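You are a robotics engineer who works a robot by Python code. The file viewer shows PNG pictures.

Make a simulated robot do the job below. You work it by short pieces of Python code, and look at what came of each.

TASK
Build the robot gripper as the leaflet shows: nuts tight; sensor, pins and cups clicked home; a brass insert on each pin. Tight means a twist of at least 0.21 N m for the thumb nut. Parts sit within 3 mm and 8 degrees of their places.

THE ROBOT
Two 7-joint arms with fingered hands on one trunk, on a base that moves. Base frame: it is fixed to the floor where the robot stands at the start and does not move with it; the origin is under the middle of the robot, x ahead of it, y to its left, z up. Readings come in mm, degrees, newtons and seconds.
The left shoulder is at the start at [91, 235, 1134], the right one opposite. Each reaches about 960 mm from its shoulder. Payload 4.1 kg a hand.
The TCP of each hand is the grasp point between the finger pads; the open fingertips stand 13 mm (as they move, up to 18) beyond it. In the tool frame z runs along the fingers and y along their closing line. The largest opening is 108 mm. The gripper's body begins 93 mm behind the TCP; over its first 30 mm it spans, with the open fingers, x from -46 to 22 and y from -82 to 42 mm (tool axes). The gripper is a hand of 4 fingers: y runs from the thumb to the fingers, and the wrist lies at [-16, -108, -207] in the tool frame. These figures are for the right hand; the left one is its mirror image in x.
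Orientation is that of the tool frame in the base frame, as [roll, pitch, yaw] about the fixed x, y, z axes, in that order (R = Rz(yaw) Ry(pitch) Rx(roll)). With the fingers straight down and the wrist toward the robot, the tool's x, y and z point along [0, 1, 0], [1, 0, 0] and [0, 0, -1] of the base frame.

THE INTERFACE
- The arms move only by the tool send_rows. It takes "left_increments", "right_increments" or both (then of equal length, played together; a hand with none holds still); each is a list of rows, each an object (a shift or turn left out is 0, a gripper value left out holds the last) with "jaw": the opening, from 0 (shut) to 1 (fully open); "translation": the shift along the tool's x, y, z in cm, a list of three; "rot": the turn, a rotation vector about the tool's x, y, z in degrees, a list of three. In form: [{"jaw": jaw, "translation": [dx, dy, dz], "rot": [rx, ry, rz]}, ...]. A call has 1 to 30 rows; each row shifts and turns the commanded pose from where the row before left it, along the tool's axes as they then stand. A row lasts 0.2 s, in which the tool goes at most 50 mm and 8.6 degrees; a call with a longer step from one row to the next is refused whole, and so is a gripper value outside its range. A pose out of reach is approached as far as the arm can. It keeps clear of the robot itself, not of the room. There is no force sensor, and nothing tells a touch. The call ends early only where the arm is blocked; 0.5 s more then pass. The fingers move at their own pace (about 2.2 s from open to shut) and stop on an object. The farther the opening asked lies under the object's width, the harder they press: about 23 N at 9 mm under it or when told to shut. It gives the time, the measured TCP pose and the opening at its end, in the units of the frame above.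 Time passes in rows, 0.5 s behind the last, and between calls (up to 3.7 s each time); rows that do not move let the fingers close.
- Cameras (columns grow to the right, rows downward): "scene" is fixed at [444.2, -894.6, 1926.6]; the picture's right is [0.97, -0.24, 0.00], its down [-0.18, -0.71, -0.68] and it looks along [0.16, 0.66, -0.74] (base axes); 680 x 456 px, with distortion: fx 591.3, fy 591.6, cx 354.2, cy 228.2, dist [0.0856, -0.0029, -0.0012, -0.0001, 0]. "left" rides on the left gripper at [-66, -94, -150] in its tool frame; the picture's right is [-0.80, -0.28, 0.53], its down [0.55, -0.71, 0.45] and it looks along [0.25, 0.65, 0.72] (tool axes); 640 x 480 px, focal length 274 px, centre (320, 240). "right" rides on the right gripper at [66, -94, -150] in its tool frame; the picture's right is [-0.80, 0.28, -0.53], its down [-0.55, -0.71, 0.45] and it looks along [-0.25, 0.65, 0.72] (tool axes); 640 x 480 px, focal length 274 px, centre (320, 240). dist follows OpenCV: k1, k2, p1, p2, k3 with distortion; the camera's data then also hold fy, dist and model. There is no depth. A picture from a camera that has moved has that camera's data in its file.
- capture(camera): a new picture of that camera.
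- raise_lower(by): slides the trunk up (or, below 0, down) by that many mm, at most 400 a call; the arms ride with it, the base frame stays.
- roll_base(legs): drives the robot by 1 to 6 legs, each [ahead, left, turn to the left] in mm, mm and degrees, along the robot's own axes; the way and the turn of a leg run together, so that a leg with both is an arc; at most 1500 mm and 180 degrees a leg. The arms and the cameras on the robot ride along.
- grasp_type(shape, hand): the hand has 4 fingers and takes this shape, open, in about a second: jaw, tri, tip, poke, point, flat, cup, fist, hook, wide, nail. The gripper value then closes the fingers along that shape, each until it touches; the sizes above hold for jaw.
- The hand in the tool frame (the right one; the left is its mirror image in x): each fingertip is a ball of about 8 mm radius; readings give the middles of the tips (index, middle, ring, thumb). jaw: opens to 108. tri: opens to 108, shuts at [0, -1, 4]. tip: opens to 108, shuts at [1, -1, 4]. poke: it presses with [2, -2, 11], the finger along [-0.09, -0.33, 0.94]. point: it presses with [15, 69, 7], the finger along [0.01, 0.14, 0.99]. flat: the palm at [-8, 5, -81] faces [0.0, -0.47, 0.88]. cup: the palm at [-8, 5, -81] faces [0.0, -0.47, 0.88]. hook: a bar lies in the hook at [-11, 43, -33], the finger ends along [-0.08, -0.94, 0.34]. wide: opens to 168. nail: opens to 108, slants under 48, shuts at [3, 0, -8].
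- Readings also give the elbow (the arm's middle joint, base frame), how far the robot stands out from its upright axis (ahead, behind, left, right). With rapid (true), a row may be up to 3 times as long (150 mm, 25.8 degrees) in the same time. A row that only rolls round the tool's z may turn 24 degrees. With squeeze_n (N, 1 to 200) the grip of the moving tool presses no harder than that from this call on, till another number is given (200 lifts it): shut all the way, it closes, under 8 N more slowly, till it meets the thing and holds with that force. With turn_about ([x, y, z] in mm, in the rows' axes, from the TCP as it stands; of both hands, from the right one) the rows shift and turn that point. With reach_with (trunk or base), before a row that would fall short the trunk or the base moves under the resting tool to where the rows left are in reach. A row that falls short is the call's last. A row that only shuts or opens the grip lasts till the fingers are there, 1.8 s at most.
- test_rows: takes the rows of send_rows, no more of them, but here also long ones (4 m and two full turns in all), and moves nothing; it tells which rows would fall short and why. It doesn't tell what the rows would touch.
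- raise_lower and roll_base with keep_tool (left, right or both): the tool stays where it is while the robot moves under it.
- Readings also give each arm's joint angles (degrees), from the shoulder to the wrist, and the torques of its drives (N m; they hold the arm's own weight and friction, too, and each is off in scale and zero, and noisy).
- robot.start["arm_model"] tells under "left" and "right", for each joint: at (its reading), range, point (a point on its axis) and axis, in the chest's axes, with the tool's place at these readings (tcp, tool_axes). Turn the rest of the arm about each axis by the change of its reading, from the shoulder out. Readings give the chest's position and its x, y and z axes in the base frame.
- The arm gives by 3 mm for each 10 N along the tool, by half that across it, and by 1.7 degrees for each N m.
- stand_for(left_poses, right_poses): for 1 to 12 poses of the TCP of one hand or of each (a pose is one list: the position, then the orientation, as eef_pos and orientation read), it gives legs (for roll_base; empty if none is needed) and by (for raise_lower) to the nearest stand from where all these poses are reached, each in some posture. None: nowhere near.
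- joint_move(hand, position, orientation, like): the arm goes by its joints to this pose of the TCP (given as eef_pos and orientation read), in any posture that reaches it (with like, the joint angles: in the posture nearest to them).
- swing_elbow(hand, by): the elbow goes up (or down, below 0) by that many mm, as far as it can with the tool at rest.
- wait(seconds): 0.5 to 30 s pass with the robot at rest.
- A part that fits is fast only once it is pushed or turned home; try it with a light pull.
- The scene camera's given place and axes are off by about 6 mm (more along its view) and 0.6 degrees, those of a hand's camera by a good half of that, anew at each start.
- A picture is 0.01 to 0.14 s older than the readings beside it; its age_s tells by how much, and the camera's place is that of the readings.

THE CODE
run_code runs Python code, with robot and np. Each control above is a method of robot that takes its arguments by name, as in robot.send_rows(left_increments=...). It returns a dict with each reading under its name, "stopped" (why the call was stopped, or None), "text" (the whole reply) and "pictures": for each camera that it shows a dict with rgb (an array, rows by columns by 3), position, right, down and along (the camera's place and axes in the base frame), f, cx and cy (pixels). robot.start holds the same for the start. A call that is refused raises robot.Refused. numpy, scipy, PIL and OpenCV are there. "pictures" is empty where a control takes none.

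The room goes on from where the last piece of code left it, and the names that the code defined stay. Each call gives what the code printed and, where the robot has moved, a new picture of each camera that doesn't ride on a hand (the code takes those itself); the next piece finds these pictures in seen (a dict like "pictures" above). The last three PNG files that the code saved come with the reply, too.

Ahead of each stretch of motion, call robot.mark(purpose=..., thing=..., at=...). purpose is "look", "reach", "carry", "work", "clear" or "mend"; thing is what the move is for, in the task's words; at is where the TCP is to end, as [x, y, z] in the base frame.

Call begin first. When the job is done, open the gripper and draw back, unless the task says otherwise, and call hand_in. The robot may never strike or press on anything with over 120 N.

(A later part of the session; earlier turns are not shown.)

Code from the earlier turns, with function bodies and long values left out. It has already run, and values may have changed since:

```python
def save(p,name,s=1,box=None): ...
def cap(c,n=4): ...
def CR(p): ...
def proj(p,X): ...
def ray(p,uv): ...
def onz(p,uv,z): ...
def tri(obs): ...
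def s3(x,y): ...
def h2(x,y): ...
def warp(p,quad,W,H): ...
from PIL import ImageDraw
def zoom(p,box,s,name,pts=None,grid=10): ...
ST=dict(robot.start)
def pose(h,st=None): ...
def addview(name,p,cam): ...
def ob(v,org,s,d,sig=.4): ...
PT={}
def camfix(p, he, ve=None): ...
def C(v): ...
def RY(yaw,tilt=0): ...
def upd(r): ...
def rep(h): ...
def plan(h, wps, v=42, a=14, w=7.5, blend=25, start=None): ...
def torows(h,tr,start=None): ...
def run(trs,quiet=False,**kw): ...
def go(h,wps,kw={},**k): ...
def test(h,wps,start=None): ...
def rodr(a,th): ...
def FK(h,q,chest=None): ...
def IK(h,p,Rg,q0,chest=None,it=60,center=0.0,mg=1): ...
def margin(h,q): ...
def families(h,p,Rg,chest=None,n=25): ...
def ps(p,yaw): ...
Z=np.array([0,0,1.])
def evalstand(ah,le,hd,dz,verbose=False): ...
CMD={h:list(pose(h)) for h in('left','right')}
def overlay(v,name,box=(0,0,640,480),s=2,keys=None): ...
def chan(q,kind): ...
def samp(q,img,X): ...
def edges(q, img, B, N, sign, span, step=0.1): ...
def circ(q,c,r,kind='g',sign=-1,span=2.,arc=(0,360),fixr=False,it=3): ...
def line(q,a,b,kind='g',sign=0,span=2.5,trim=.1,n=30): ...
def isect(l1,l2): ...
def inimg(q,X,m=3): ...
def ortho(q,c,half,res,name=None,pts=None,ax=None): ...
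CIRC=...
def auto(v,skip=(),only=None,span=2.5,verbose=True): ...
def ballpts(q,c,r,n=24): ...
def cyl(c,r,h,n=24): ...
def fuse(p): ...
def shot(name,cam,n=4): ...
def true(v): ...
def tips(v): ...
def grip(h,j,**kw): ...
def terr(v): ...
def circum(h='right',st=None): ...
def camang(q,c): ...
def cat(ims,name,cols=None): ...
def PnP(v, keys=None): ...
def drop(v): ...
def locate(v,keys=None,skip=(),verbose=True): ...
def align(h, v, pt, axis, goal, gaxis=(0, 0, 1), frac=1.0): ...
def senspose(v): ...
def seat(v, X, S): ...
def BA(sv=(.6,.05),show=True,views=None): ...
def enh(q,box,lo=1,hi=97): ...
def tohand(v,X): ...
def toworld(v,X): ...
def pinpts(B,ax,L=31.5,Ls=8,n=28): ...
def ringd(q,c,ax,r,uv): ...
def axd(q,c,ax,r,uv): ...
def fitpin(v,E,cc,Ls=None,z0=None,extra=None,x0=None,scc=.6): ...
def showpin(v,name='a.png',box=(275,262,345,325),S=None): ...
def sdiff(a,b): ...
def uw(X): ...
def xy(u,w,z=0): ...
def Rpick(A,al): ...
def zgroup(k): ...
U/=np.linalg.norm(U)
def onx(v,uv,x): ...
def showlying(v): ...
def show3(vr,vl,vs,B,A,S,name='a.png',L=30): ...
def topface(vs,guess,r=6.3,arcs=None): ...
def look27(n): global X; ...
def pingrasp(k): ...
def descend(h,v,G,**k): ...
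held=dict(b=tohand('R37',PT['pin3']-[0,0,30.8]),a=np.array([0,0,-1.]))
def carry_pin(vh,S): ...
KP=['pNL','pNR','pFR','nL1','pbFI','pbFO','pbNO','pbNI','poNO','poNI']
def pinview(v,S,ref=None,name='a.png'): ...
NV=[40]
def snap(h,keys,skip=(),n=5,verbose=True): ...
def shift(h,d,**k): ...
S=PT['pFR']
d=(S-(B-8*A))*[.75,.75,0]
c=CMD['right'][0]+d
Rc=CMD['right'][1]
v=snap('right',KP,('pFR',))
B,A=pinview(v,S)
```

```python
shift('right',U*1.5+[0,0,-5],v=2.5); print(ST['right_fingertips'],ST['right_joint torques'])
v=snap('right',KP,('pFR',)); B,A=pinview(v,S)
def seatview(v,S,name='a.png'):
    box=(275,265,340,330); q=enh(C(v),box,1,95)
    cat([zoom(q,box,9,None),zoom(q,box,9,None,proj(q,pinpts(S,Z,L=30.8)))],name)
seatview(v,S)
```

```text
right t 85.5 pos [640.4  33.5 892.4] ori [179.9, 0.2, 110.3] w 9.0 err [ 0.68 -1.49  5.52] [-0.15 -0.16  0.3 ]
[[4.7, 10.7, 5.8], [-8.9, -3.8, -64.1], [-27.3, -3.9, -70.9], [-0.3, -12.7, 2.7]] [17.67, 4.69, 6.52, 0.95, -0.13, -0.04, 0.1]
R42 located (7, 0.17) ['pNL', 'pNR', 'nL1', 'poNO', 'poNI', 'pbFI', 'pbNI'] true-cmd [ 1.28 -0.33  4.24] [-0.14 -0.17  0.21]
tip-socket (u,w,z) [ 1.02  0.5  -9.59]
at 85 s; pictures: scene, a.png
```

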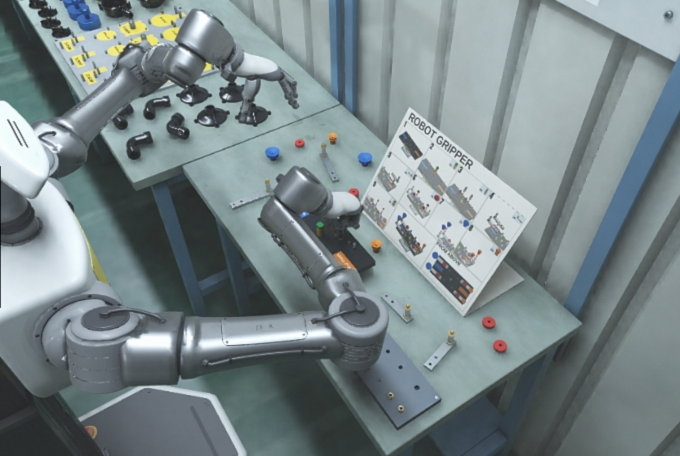

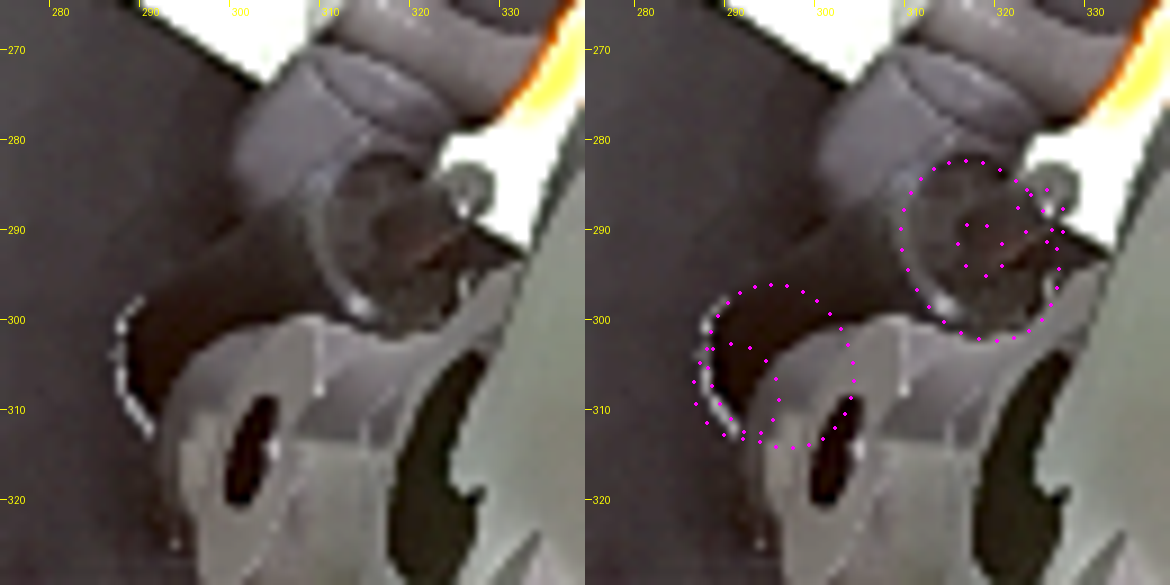

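```python
shift('right',[0,0,8],v=4,a=4); print(ST['right_fingertips'],ST['right_joint torques'])
v=snap('right',KP,('pFR',)); seatview(v,S)
```

```text
right t 86.6 pos [641.4  34.7 892.4] ori [-179.8, 0.2, 110.3] w 8.1 err [ 1.68 -0.29 -2.48] [-0.26  0.12  0.3 ]
[[4.7, 10.7, 5.8], [-8.9, -3.8, -64.1], [-27.3, -3.9, -70.9], [-0.3, -12.7, 2.7]] [25.13, 5.56, 12.12, 1.6, -2.41, 0.11, 0.35]
R43 located (7, 0.16) ['pNL', 'pNR', 'nL1', 'poNO', 'poNI', 'pbFI', 'pbNI'] true-cmd [ 1.49 -0.61 -2.15] [-0.28  0.05  0.21]
at 87 s; pictures: scene, a.png
```

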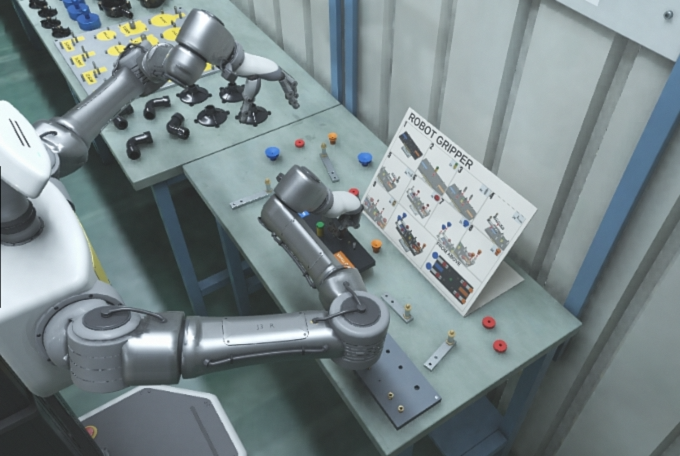

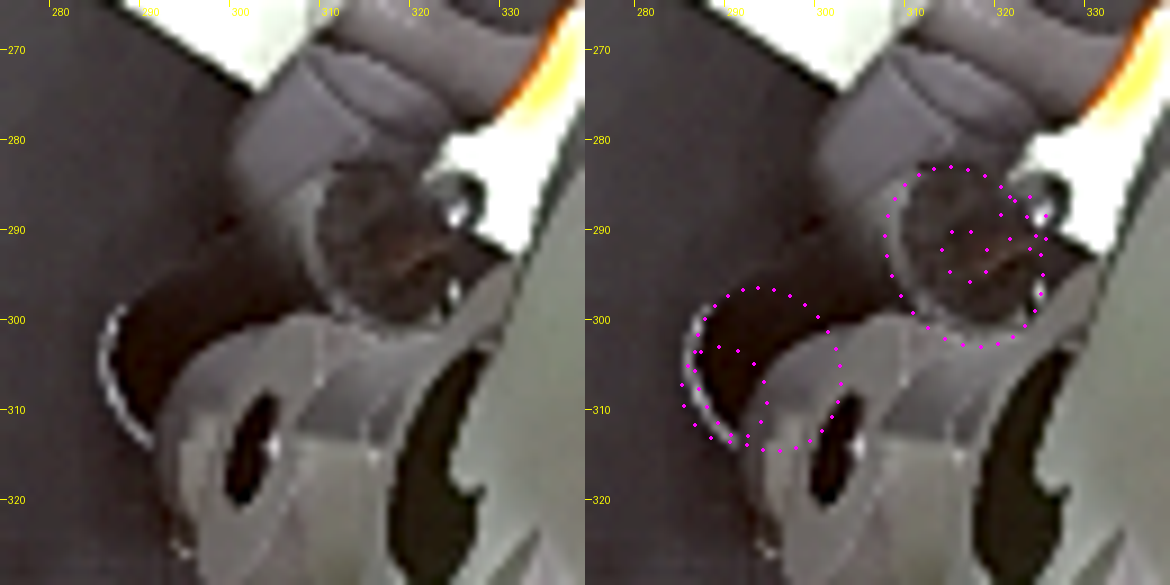

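```python
def fetch_pin(k,keys):
    global held
    robot.mark(purpose='clear',thing='pin',at=(CMD['right'][0]+[0,0,55]).round().tolist())
    grip('right',.28)
    G=np.r_[PT[k][:2],PT['pin3'][2]-8]-RY(110)@[.3,-1,0]; c=CMD['right'][0]
    robot.mark(purpose='reach',thing='pin',at=G.round().tolist())
    go('right',[(c+[0,0,55],),(np.r_[(c*.35+G*.65)[:2],940],RY(110)),(G+[0,0,70],),(G+[0,0,26]-[.9,.3,0],)],blend=25)
    v=snap('right',keys); descend('right',v,G)
    v=snap('right',keys); off=tohand(v,PT[k]); print('pin top in hand',off)
    if abs(off[0]-.3)>.9: return v,None
    grip('right',0,squeeze_n=9); v1=snap('right',keys,verbose=False)
    held=dict(b=tohand(v1,PT[k]-[0,0,30.8]),a=np.array([0,0,-1.]))
    robot.mark(purpose='carry',thing='pin',at=(S+[0,0,23]).round().tolist())
    go('right',[(CMD['right'][0]+[0,0,22],)],v=8,a=8); print(ST['right_fingertips'])
    v2=snap('right',keys,n=8); box=(280,265,345,325)
    cat([zoom(enh(C(x),box),box,8,None,proj(C(x),pinpts(toworld(x,held['b']),Z,L=30.8))) for x in(v,v1,v2)]+[zoom(enh(C(x),box),box,8,None) for x in(v,v1,v2)],'a.png',3)
    return v,v2
S=PT['pNL']; TRAYK=['i1','i2','i3','i4','nR1','poFI','poFO','poNO','poNI']
v,v2=fetch_pin('pin2',TRAYK)
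```

```text
grip 32.4 [[-0.3, 22.9, 4.1], [-9.1, -4.5, -52.0], [-26.4, -7.8, -60.0], [-1.2, -24.6, 3.0]]
right t 91.5 pos [ 660.3 -219.4  865.5] ori [180.0, -0.1, 110.0] w 32.4 err [ 0.9  -0.87  0.8 ] [0.09 0.03 0.  ]
R44 located (8, 0.2) ['i1', 'i2', 'i3', 'i4', 'poFI', 'poFO', 'poNO', 'poNI'] true-cmd [ 1.12 -1.11  0.81] [ 0.02 -0.03 -0.15]
right t 92.7 pos [ 660.1 -220.   836.9] ori [180.0, -0.1, 110.0] w 32.4 err [ 0.92 -2.88 -0.99] [0.09 0.03 0.  ]
R45 located (5, 0.11) ['i1', 'i2', 'i3', 'poFO', 'poNO'] true-cmd [ 0.79 -1.05 -0.28] [-0.03 -0.03 -0.19]
pin top in hand [ 0.12 -0.71 -9.09]
grip 11.7 [[1.0, 10.6, 4.0], [-9.4, -3.6, -54.4], [-27.1, -7.9, -62.0], [0.5, -14.7, 3.4]]
right t 95.5 pos [ 659.3 -217.8  860.5] ori [180.0, -0.1, 110.0] w 11.6 err [ 0.12 -0.68  0.61] [0.09 0.03 0.  ]
[[1.0, 10.6, 4.0], [-8.6, -2.3, -62.7], [-27.0, -4.4, -71.3], [0.5, -14.7, 3.4]]
R47 located (7, 0.23) ['i1', 'i2', 'i3', 'poFI', 'poFO', 'poNO', 'poNI'] true-cmd [-0.13 -0.89 -0.33] [ 0.02 -0.03 -0.13]
at 96 s; pictures: scene, a.png
```

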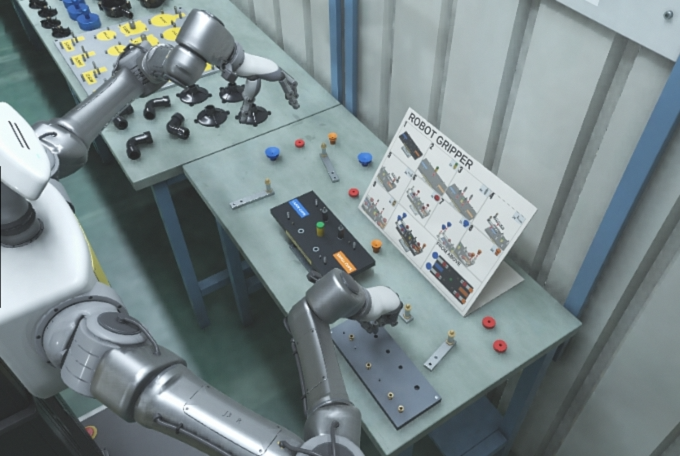

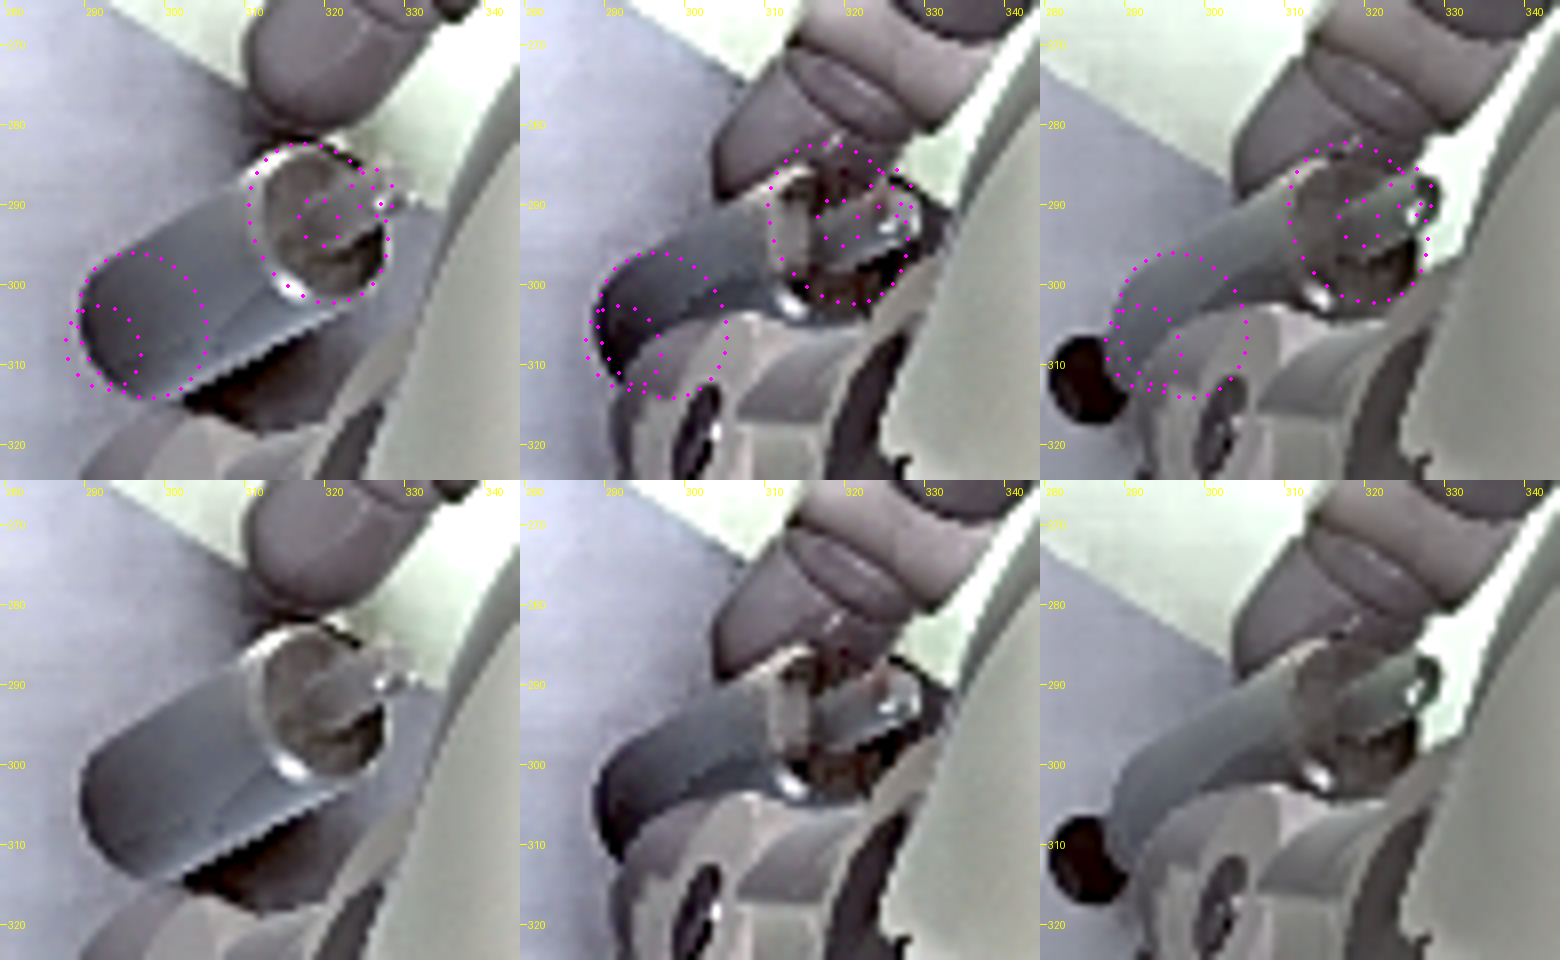

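```python
def pinbottom(v,v0,hb):
    out=[]
    for x in(v0,v):
        q=C(x); b=toworld(x,hb); a=camang(q,b); f=circ(q,b+[0,0,.5],6.7,'g',1,arc=(a-95,a+(-5 if x==v else -5)),fixr=True,span=1.8); out.append(tohand(x,f[0]))
    return out[1]-out[0]
d=pinbottom(v2,v,held['b']); print('bottom shift',d)
held['b']=held['b']+[.2,-.8,0]; held['a']=np.array([0,-.01,-1.])
def to_mouth(v2,S,keys):
    carry_pin(v2,S); v=snap('right',keys); B,A=pinview(v,S)
    shift('right',(S+[0,0,.8]-(B-8*A))*[.8,.8,1])
    v=snap('right',keys); return (v,)+pinview(v,S)
KP=['pNR','nL1','pbFI','pbFO','pbNO','pbNI','poNO','poNI','sNL','wNL','sNR','wNR']
for k in('sNL','sNR','sFL','sFR'): CIRC[k]=(2.3,'g',-1)
for k in('wNL','wNR','wFL','wFR'): CIRC[k]=(1.9,'g',-1)
KP=['pNR','nL1','pbFI','pbFO','pbNO','pbNI','poNO','poNI']
v,B,A=to_mouth(v2,S,KP); overlay(v,'b.png');
```

```text
bottom shift [ 0.25 -1.2  -0.  ]
right t 99.4 pos [552.2  75.2 904. ] ori [180.0, 0.0, 110.0] w 11.9 err [ 0.65 -1.24 -0.43] [0. 0. 0.]
R48 located (7, 0.23) ['nL1', 'poNO', 'poNI', 'pbFI', 'pbFO', 'pbNO', 'pbNI'] true-cmd [ 0.41 -1.8   0.19] [-0.08 -0.02 -0.16]
tip-socket (u,w,z) [ 2.02 -0.65  4.89]
right t 100.3 pos [552.   77.3 900.3] ori [180.0, 0.0, 109.9] w 12.2 err [ 0.52 -0.84 -0.05] [-0.   0.  -0.1]
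R49 located (7, 0.17) ['nL1', 'poNO', 'poNI', 'pbFI', 'pbFO', 'pbNO', 'pbNI'] true-cmd [ 0.61 -0.97 -0.15] [-0.11  0.01 -0.16]
tip-socket (u,w,z) [-0.3   0.32  0.46]
at 100 s; pictures: scene, a.png, b.png
```

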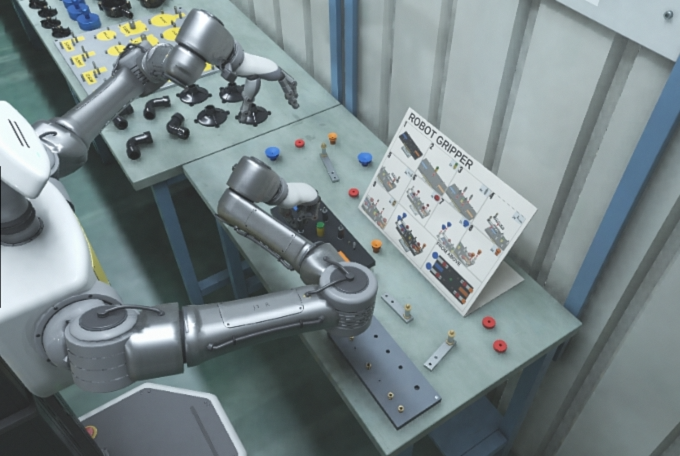

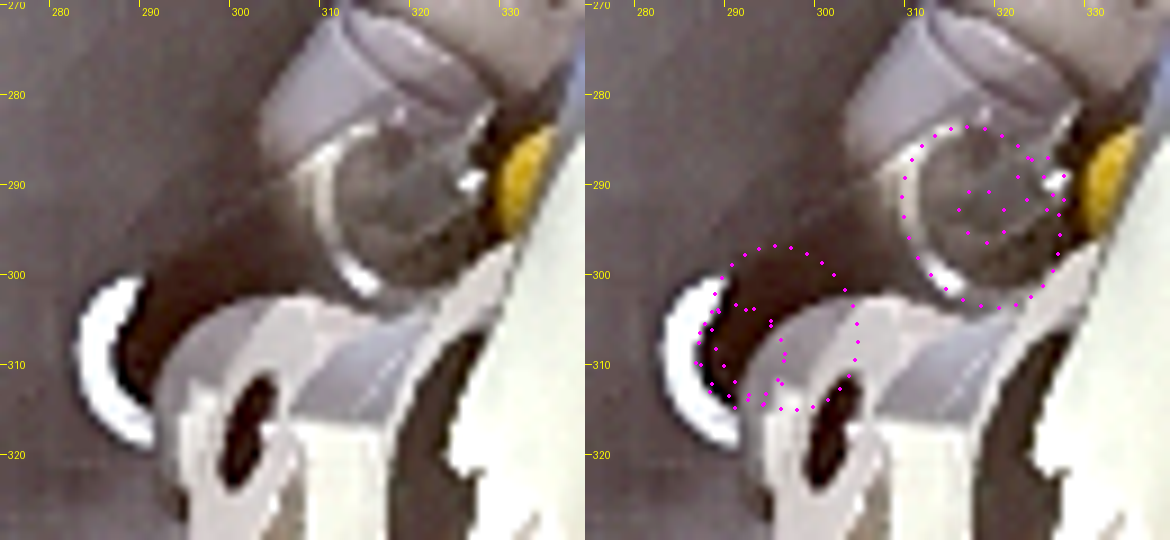

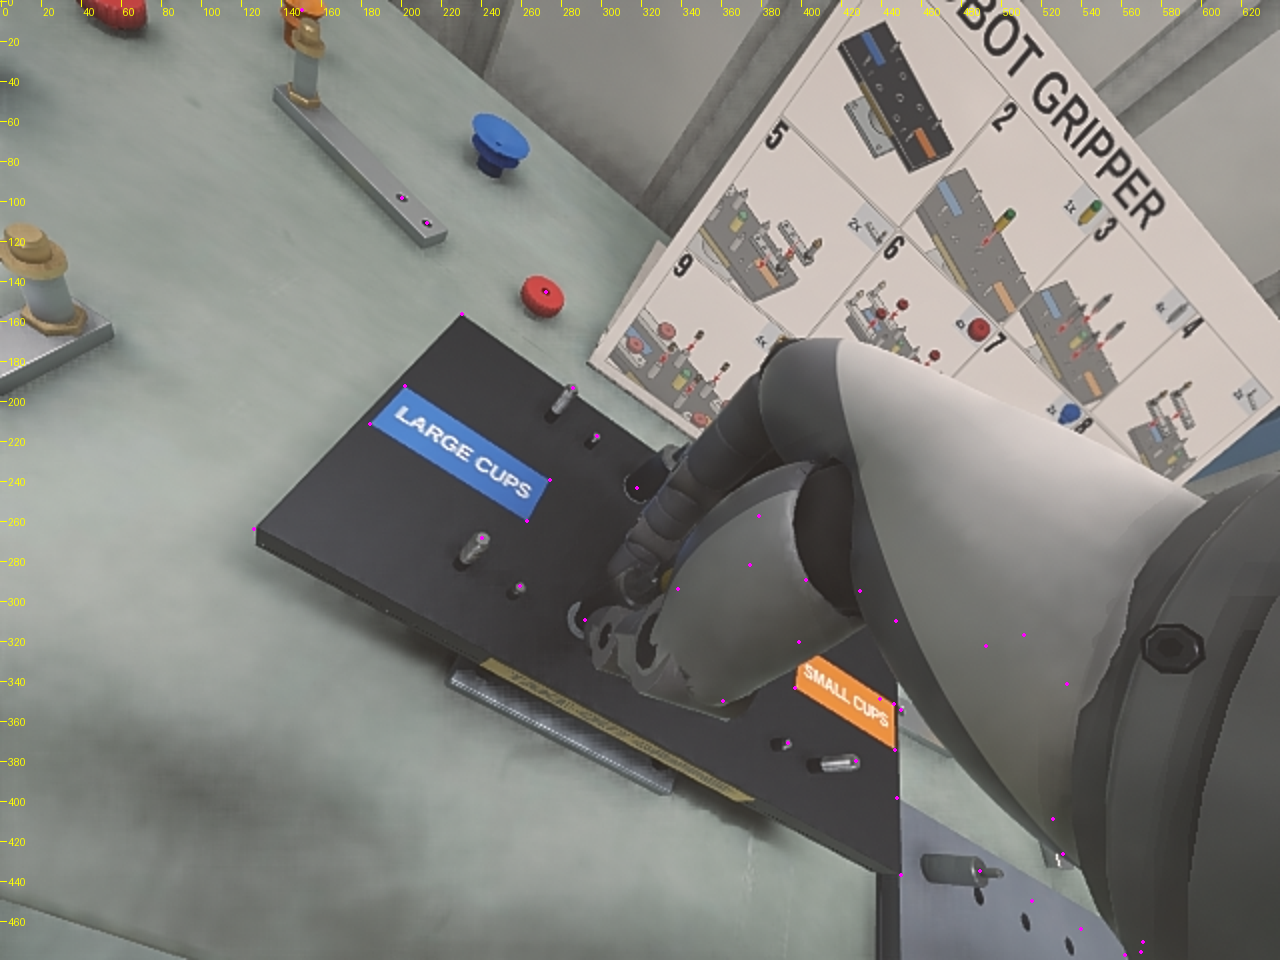

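```python
def press_pin(v,S,keys):
    robot.mark(purpose='work',thing='pin',at=(S+[0,0,23]).round().tolist())
    B=toworld(v,held['b']);A=true(v)[1]@held['a']; d=(S-(B-8*A)); h=-d[2]; d=d*[.6,.6,0]; c=CMD['right'][0]+d; Rc=CMD['right'][1]
    zs=[.3,2.5,5,7.5,10,12.2,h+14.2]; us=[0,0,0,.2,.6,.9,1.]
    run({'right':[(c+[0,0,-z]+U*u,Rc,0.) for z,u in zip(zs,us)]},squeeze_n=13); print(ST['right_fingertips'])
    v=snap('right',keys); B=toworld(v,held['b']); print('bottom if no slip',uw(B)-uw(S)); seatview(v,S)
    if (B-S)[2]<-.6:
        shift('right',[0,0,terr(v)[2]+3.7],v=4,a=4); v=snap('right',keys); seatview(v,S,'b.png'); print('bottom if no slip',uw(toworld(v,held['b']))-uw(S))
    return v
v=press_pin(v,S,KP)
```

```text
right t 102.2 pos [553.5  76.7 890.5] ori [179.8, 0.0, 109.8] w 10.7 err [ 1.8  -0.27  4.82] [ 0.07 -0.19 -0.2 ]
[[1.0, 10.6, 4.0], [-8.6, -2.3, -62.7], [-27.0, -4.4, -71.3], [0.3, -13.3, 2.0]]
R50 located (7, 0.12) ['nL1', 'poNO', 'poNI', 'pbFI', 'pbFO', 'pbNO', 'pbNI'] true-cmd [ 1.27 -0.02  4.52] [ 0.07 -0.22 -0.15]
bottom if no slip [ 0.17  1.11 -1.53]
right t 103.3 pos [552.5  75.2 892.1] ori [179.9, 0.1, 109.8] w 10.8 err [ 0.8  -1.77 -1.8 ] [-0.06 -0.13 -0.2 ]
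R51 located (7, 0.13) ['nL1', 'poNO', 'poNI', 'pbFI', 'pbFO', 'pbNO', 'pbNI'] true-cmd [ 1.31 -0.79 -2.17] [-0.08 -0.05 -0.12]
bottom if no slip [ 0.94  0.8  -0.  ]
at 103 s; pictures: scene, a.png, b.png
```

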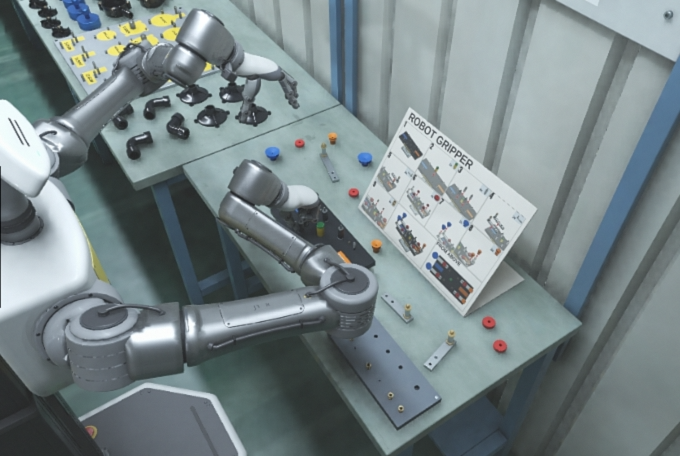

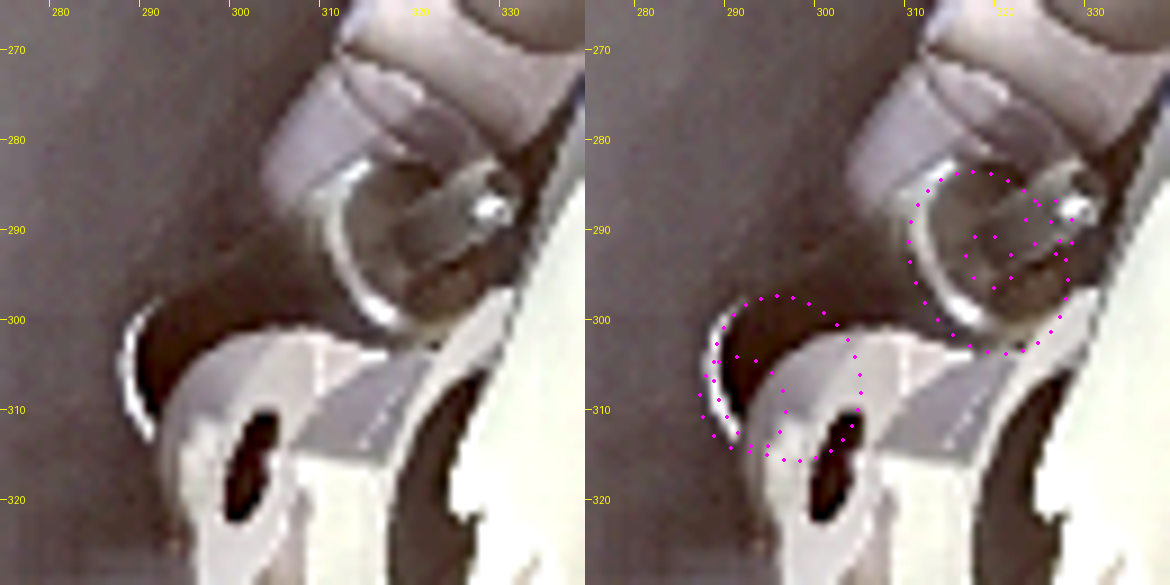

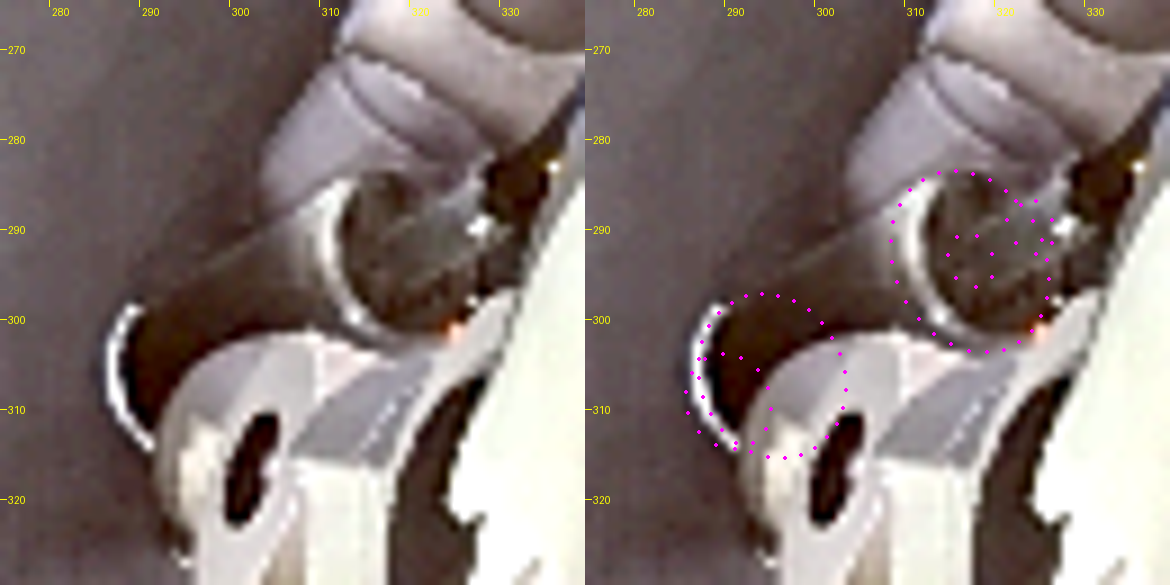

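```python
S=PT['pNR']; TRAYK=['i1','i2','i3','nR1','poFI','poFO','poNO','poNI']
v,v2=fetch_pin('pin1',TRAYK)
if v2: print('bottom shift',pinbottom(v2,v,held['b']))
```

```text
grip 29.2 [[-0.3, 22.4, 4.2], [-9.2, -3.7, -53.8], [-27.4, -7.7, -60.3], [-0.7, -22.9, 2.9]]
right t 108.5 pos [ 645.3 -177.3  865.1] ori [179.9, 0.0, 109.8] w 29.4 err [ 1.26 -1.07  0.4 ] [ 0.03 -0.09 -0.2 ]
R52 located (6, 0.14) ['i1', 'i2', 'poFI', 'poFO', 'poNO', 'poNI'] true-cmd [ 1.22 -1.29  0.34] [ 0.09 -0.07 -0.11]
right t 109.7 pos [ 645.5 -177.2  838.5] ori [179.9, 0.1, 109.8] w 29.4 err [ 1.78 -2.56  0.14] [-0.06 -0.13 -0.2 ]
R53 located (7, 0.27) ['i1', 'i2', 'nR1', 'poFI', 'poFO', 'poNO', 'poNI'] true-cmd [ 0.15 -1.38  0.32] [ 0.08 -0.31 -0.11]
pin top in hand [ 0.02  0.09 -8.02]
grip 9.4 [[1.5, 11.0, 5.4], [-8.1, -3.9, -58.7], [-26.8, -6.8, -66.8], [-0.7, -14.0, 3.1]]
right t 112.7 pos [ 645.2 -175.4  859.8] ori [179.9, 0.0, 109.8] w 9.3 err [ 1.48 -0.76 -0.56] [ 0.03 -0.09 -0.2 ]
[[0.7, 10.7, 3.5], [-9.2, -2.7, -62.8], [-27.1, -3.8, -71.1], [-0.7, -14.0, 3.1]]
R55 located (6, 0.16) ['i1', 'i2', 'poFI', 'poFO', 'poNO', 'poNI'] true-cmd [ 0.95 -0.67 -0.74] [ 0.08 -0.11 -0.11]
bottom shift [-0.15 -1.5  -0.  ]
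at 113 s; pictures: scene, a.png
```

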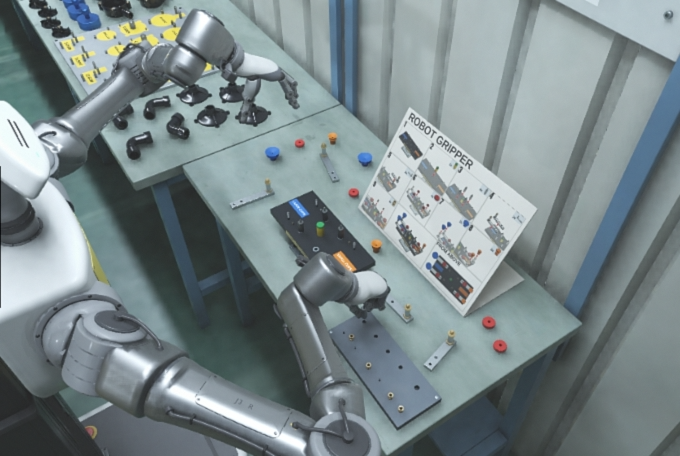

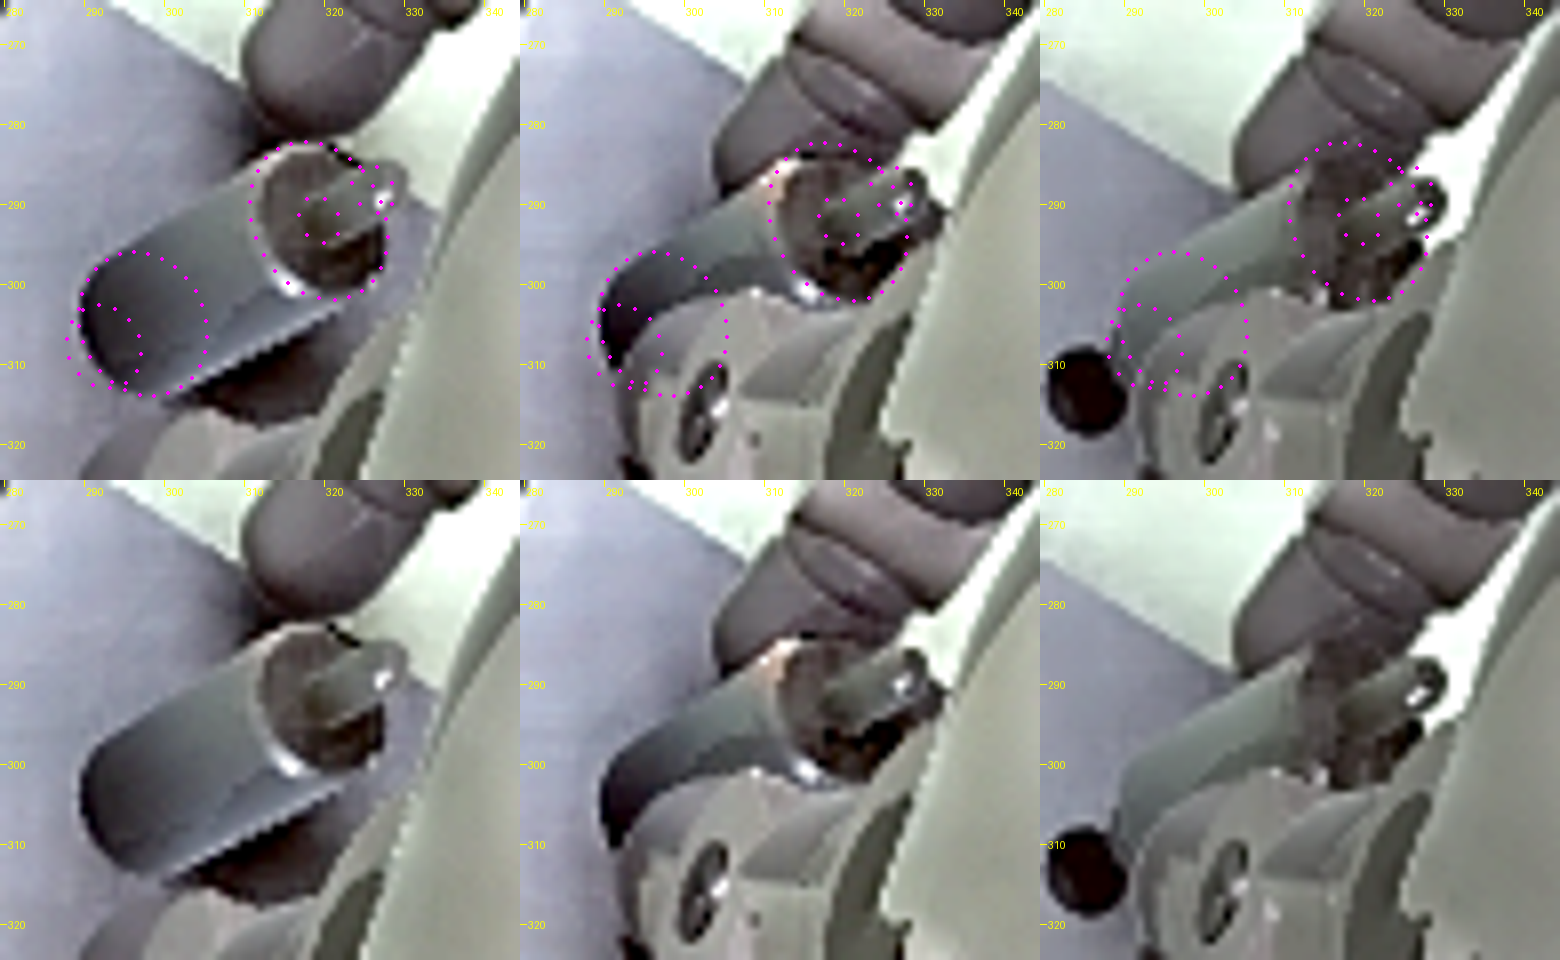

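```python
held['b']=held['b']+[-.2,-.8,0]; held['a']=np.array([0,-.01,-1.])
def carry_pin(vh,S):
    B=toworld(vh,held['b']); t,Rt=true(vh); Rc=CMD['right'][1]
    c=S+[0,0,13]-(B-t)-np.array([.7,-1.,0]); c0=CMD['right'][0]
    return go('right',[(c0+[0,0,62],),(np.r_[(c0*.55+c*.45)[:2],948],),(np.r_[c[:2],948],),(c,)],blend=25)
KP=['nL1','pbFI','pbFO','pbNO','pbNI','poNO','sNL','wNL','wFL','sFL']
v,B,A=to_mouth(v2,S,KP); overlay(v,'b.png',(0,100,480,480),2);
```

```text
right t 116.2 pos [574.5  11.5 904.8] ori [179.9, 0.1, 109.7] w 10.4 err [ 0.38 -1.64 -0.79] [-0.06 -0.13 -0.3 ]
R56 located (8, 0.12) ['nL1', 'sNL', 'wNL', 'wFL', 'pbFI', 'pbFO', 'pbNO', 'pbNI'] true-cmd [ 0.94 -2.13 -0.6 ] [-0.11 -0.09 -0.18]
tip-socket (u,w,z) [ 1.23 -0.12  4.41]
right t 117.1 pos [574.   12.9 902.3] ori [179.9, 0.1, 109.8] w 11.0 err [ 0.13 -1.19  0.32] [-0.06 -0.13 -0.2 ]
R57 located (8, 0.1) ['nL1', 'sNL', 'wNL', 'wFL', 'pbFI', 'pbFO', 'pbNO', 'pbNI'] true-cmd [ 1.07 -1.45 -0.35] [-0.16 -0.07 -0.16]
tip-socket (u,w,z) [-0.32  0.32  1.05]
at 117 s; pictures: scene, a.png, b.png
```

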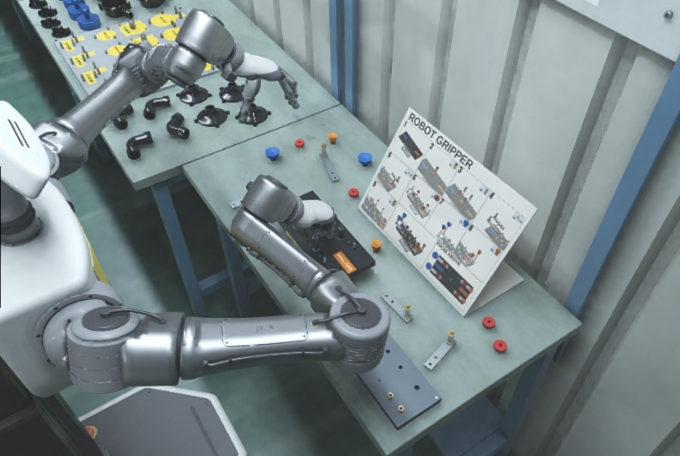

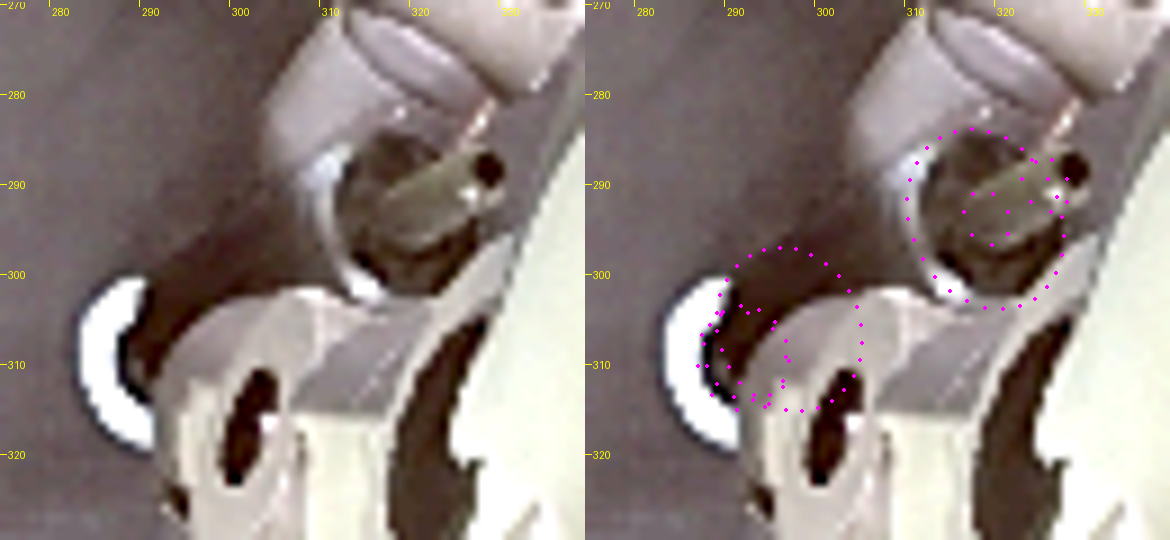

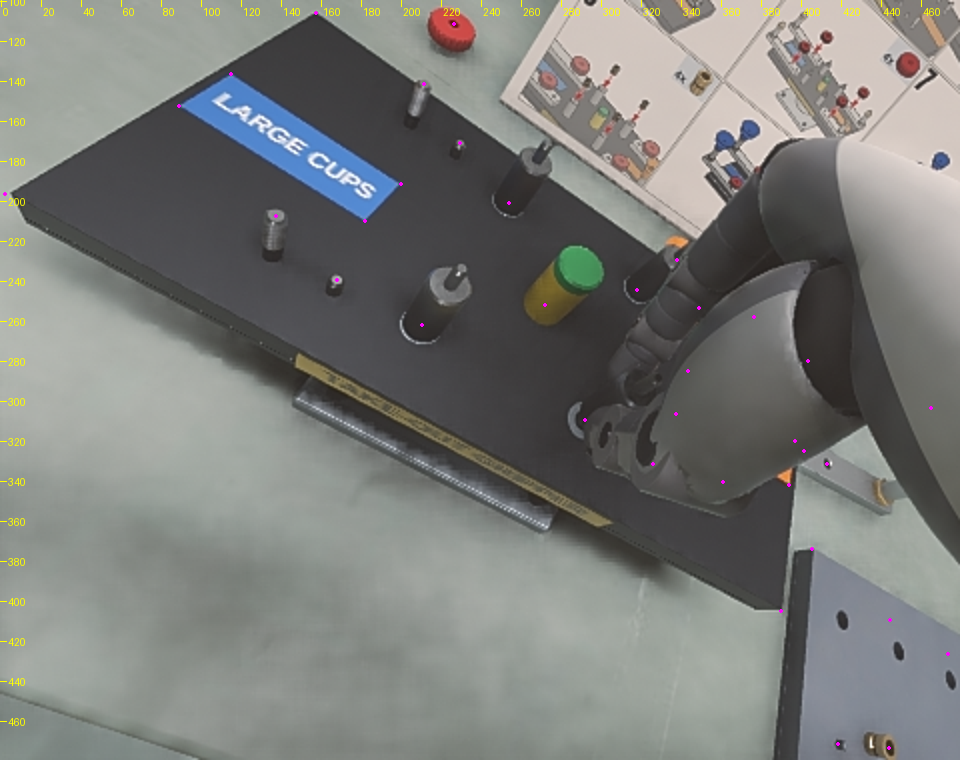

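```python
ims=[ortho(C(x),xy(0,-62.2,-5),(70,10),.1,None,ax=(U,Z)) for x in(v,'R49','R20','R21')]
cat(ims,'c.png',1)
v=press_pin(v,S,KP)
```

```text
right t 119.0 pos [575.9  12.4 890.4] ori [179.8, 0.1, 109.9] w 10.0 err [ 1.8  -0.51  3.67] [-0.03 -0.22 -0.1 ]
[[1.2, 9.1, 3.2], [-9.2, -2.7, -62.8], [-27.1, -3.8, -71.1], [-0.7, -14.0, 3.1]]
R58 located (8, 0.16) ['nL1', 'sNL', 'wNL', 'wFL', 'pbFI', 'pbFO', 'pbNO', 'pbNI'] true-cmd [ 0.96 -0.51  4.4 ] [-0.07 -0.24 -0.14]
bottom if no slip [-0.09  0.35 -1.45]
right t 120.1 pos [575.1  12.2 892. ] ori [-180.0, 0.0, 109.8] w 9.2 err [ 1.   -0.71 -2.84] [-0.   0.  -0.2]
R59 located (8, 0.13) ['nL1', 'sNL', 'wNL', 'wFL', 'pbFI', 'pbFO', 'pbNO', 'pbNI'] true-cmd [ 0.81 -0.58 -2.27] [-0.15  0.   -0.15]
bottom if no slip [-0.07  0.08 -0.02]
at 120 s; pictures: scene, c.png, a.png, b.png
```

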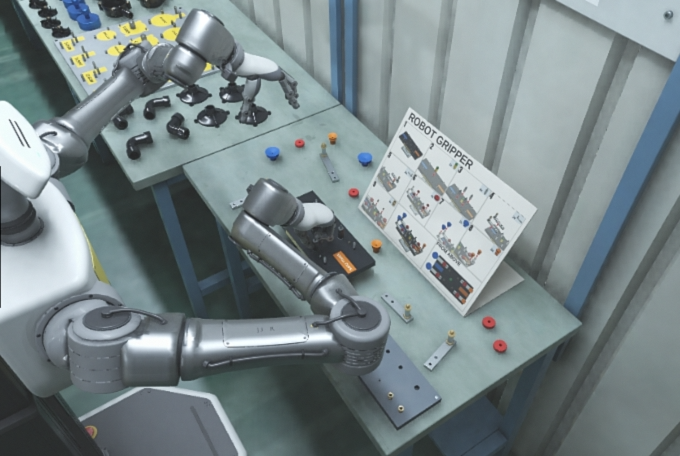

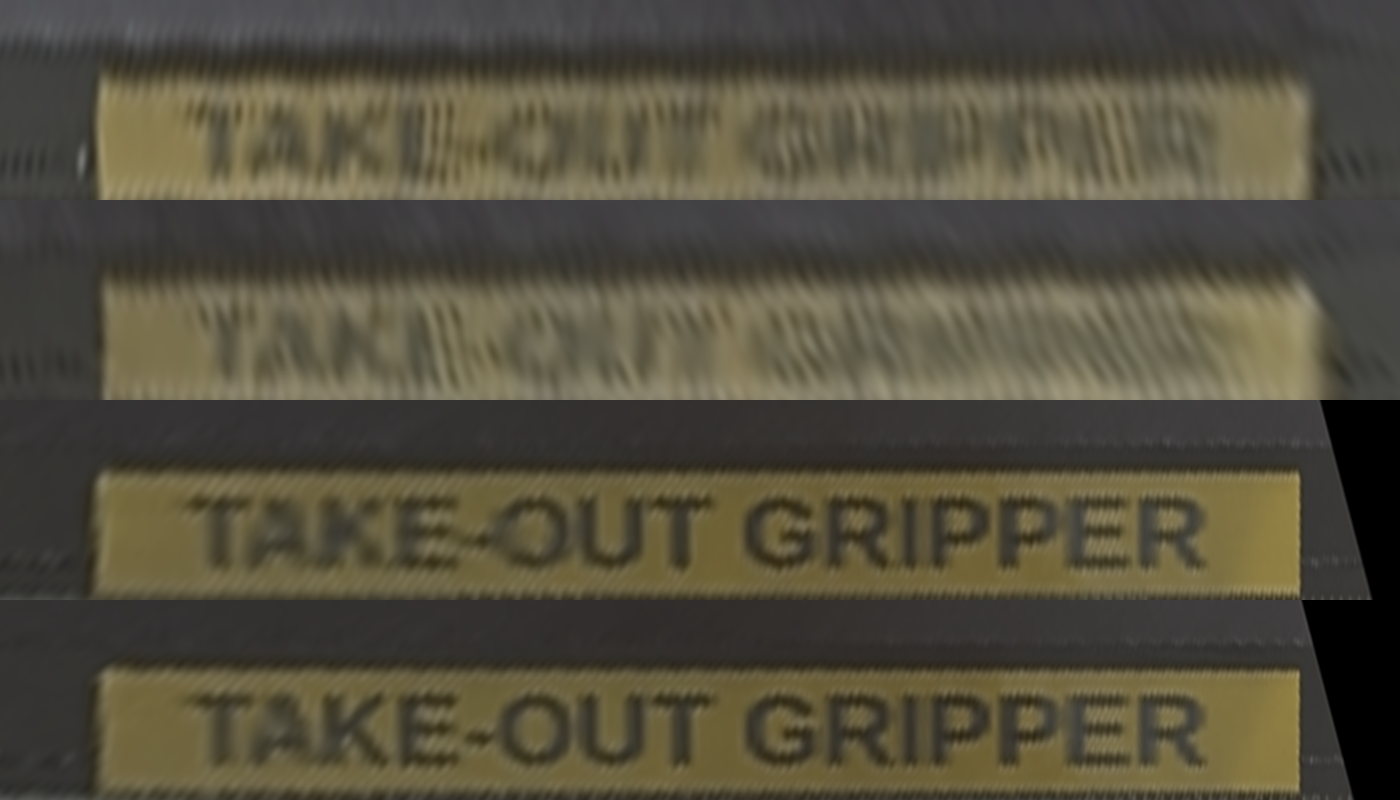

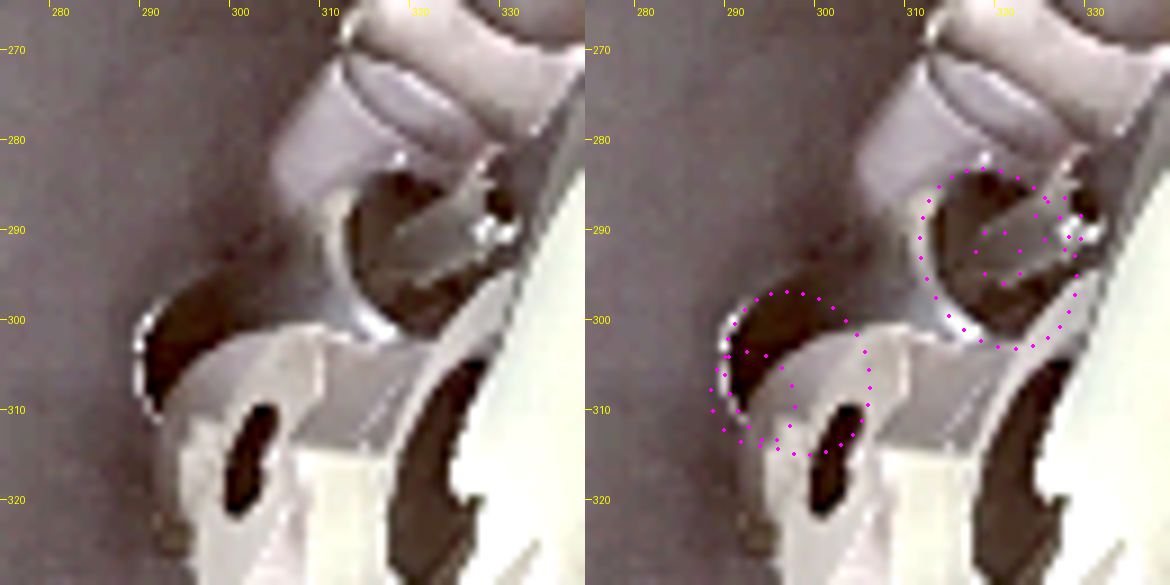

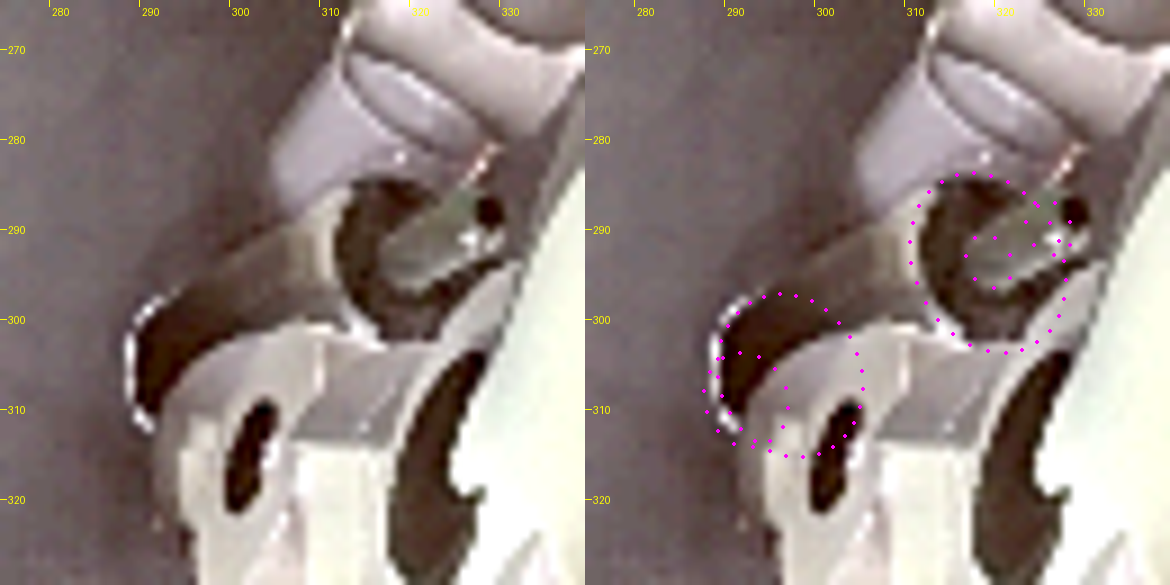

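```python
za=PT['aS1d'][2]
def armframe(k):
    d,s=PT[k+'d'],PT[k+'s']; a=(s-d)/np.linalg.norm(s-d); return d,a,np.cross(Z,a)
PT['aL2d']=onz(C('L1'),h2(805,904),za); PT['aL2s']=onz(C('L1'),h2(793,867),za)
def armortho(v,k,res=.15,L=(75,22),mid=55):
    d,a,b=armframe(k); im=ortho(C(v),d+a*mid,L,res,None,ax=(a,b)); dr=ImageDraw.Draw(im)
    for s in range(-10,131,10):
        x=(s-mid+L[0])/res; dr.line([x,0,x,8],fill=(255,255,0)); dr.text((x+2,8),str(s),fill=(255,255,0))
    for s in(-10,0,10):
        y=(L[1]-s)/res; dr.line([0,y,12,y],fill=(255,255,0))
    dr.text((2,30),v+' '+k,fill=(255,0,0)); return im
cat([armortho('R11','aS1'),armortho('R52','aS1'),armortho('R3','aS2'),armortho('R6','aL1'),armortho('L35','aL2')],'a.png',1)
for k in('aS1','aS2','aL1','aL2'):
    d,a,b=armframe(k); print(k,uw(d),np.degrees(np.arctan2(a[1],a[0])),np.linalg.norm(PT[k+'s']-d))
box=(130,120,270,215); zoom(C('R11'),box,10,'b.png');
```

```text
aS1 [201.32  52.82 -59.86] -66.04050795527307 20.886663021198117
aS2 [394.99  25.75 -59.86] 34.97467464729607 21.33643114512074
aL1 [-206.42  169.52  -59.86] 95.40390321828374 20.65893168060027
aL2 [-265.2  -109.44  -59.86] 15.083758082166414 21.306016857108382
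at 120 s; pictures: a.png, b.png
```

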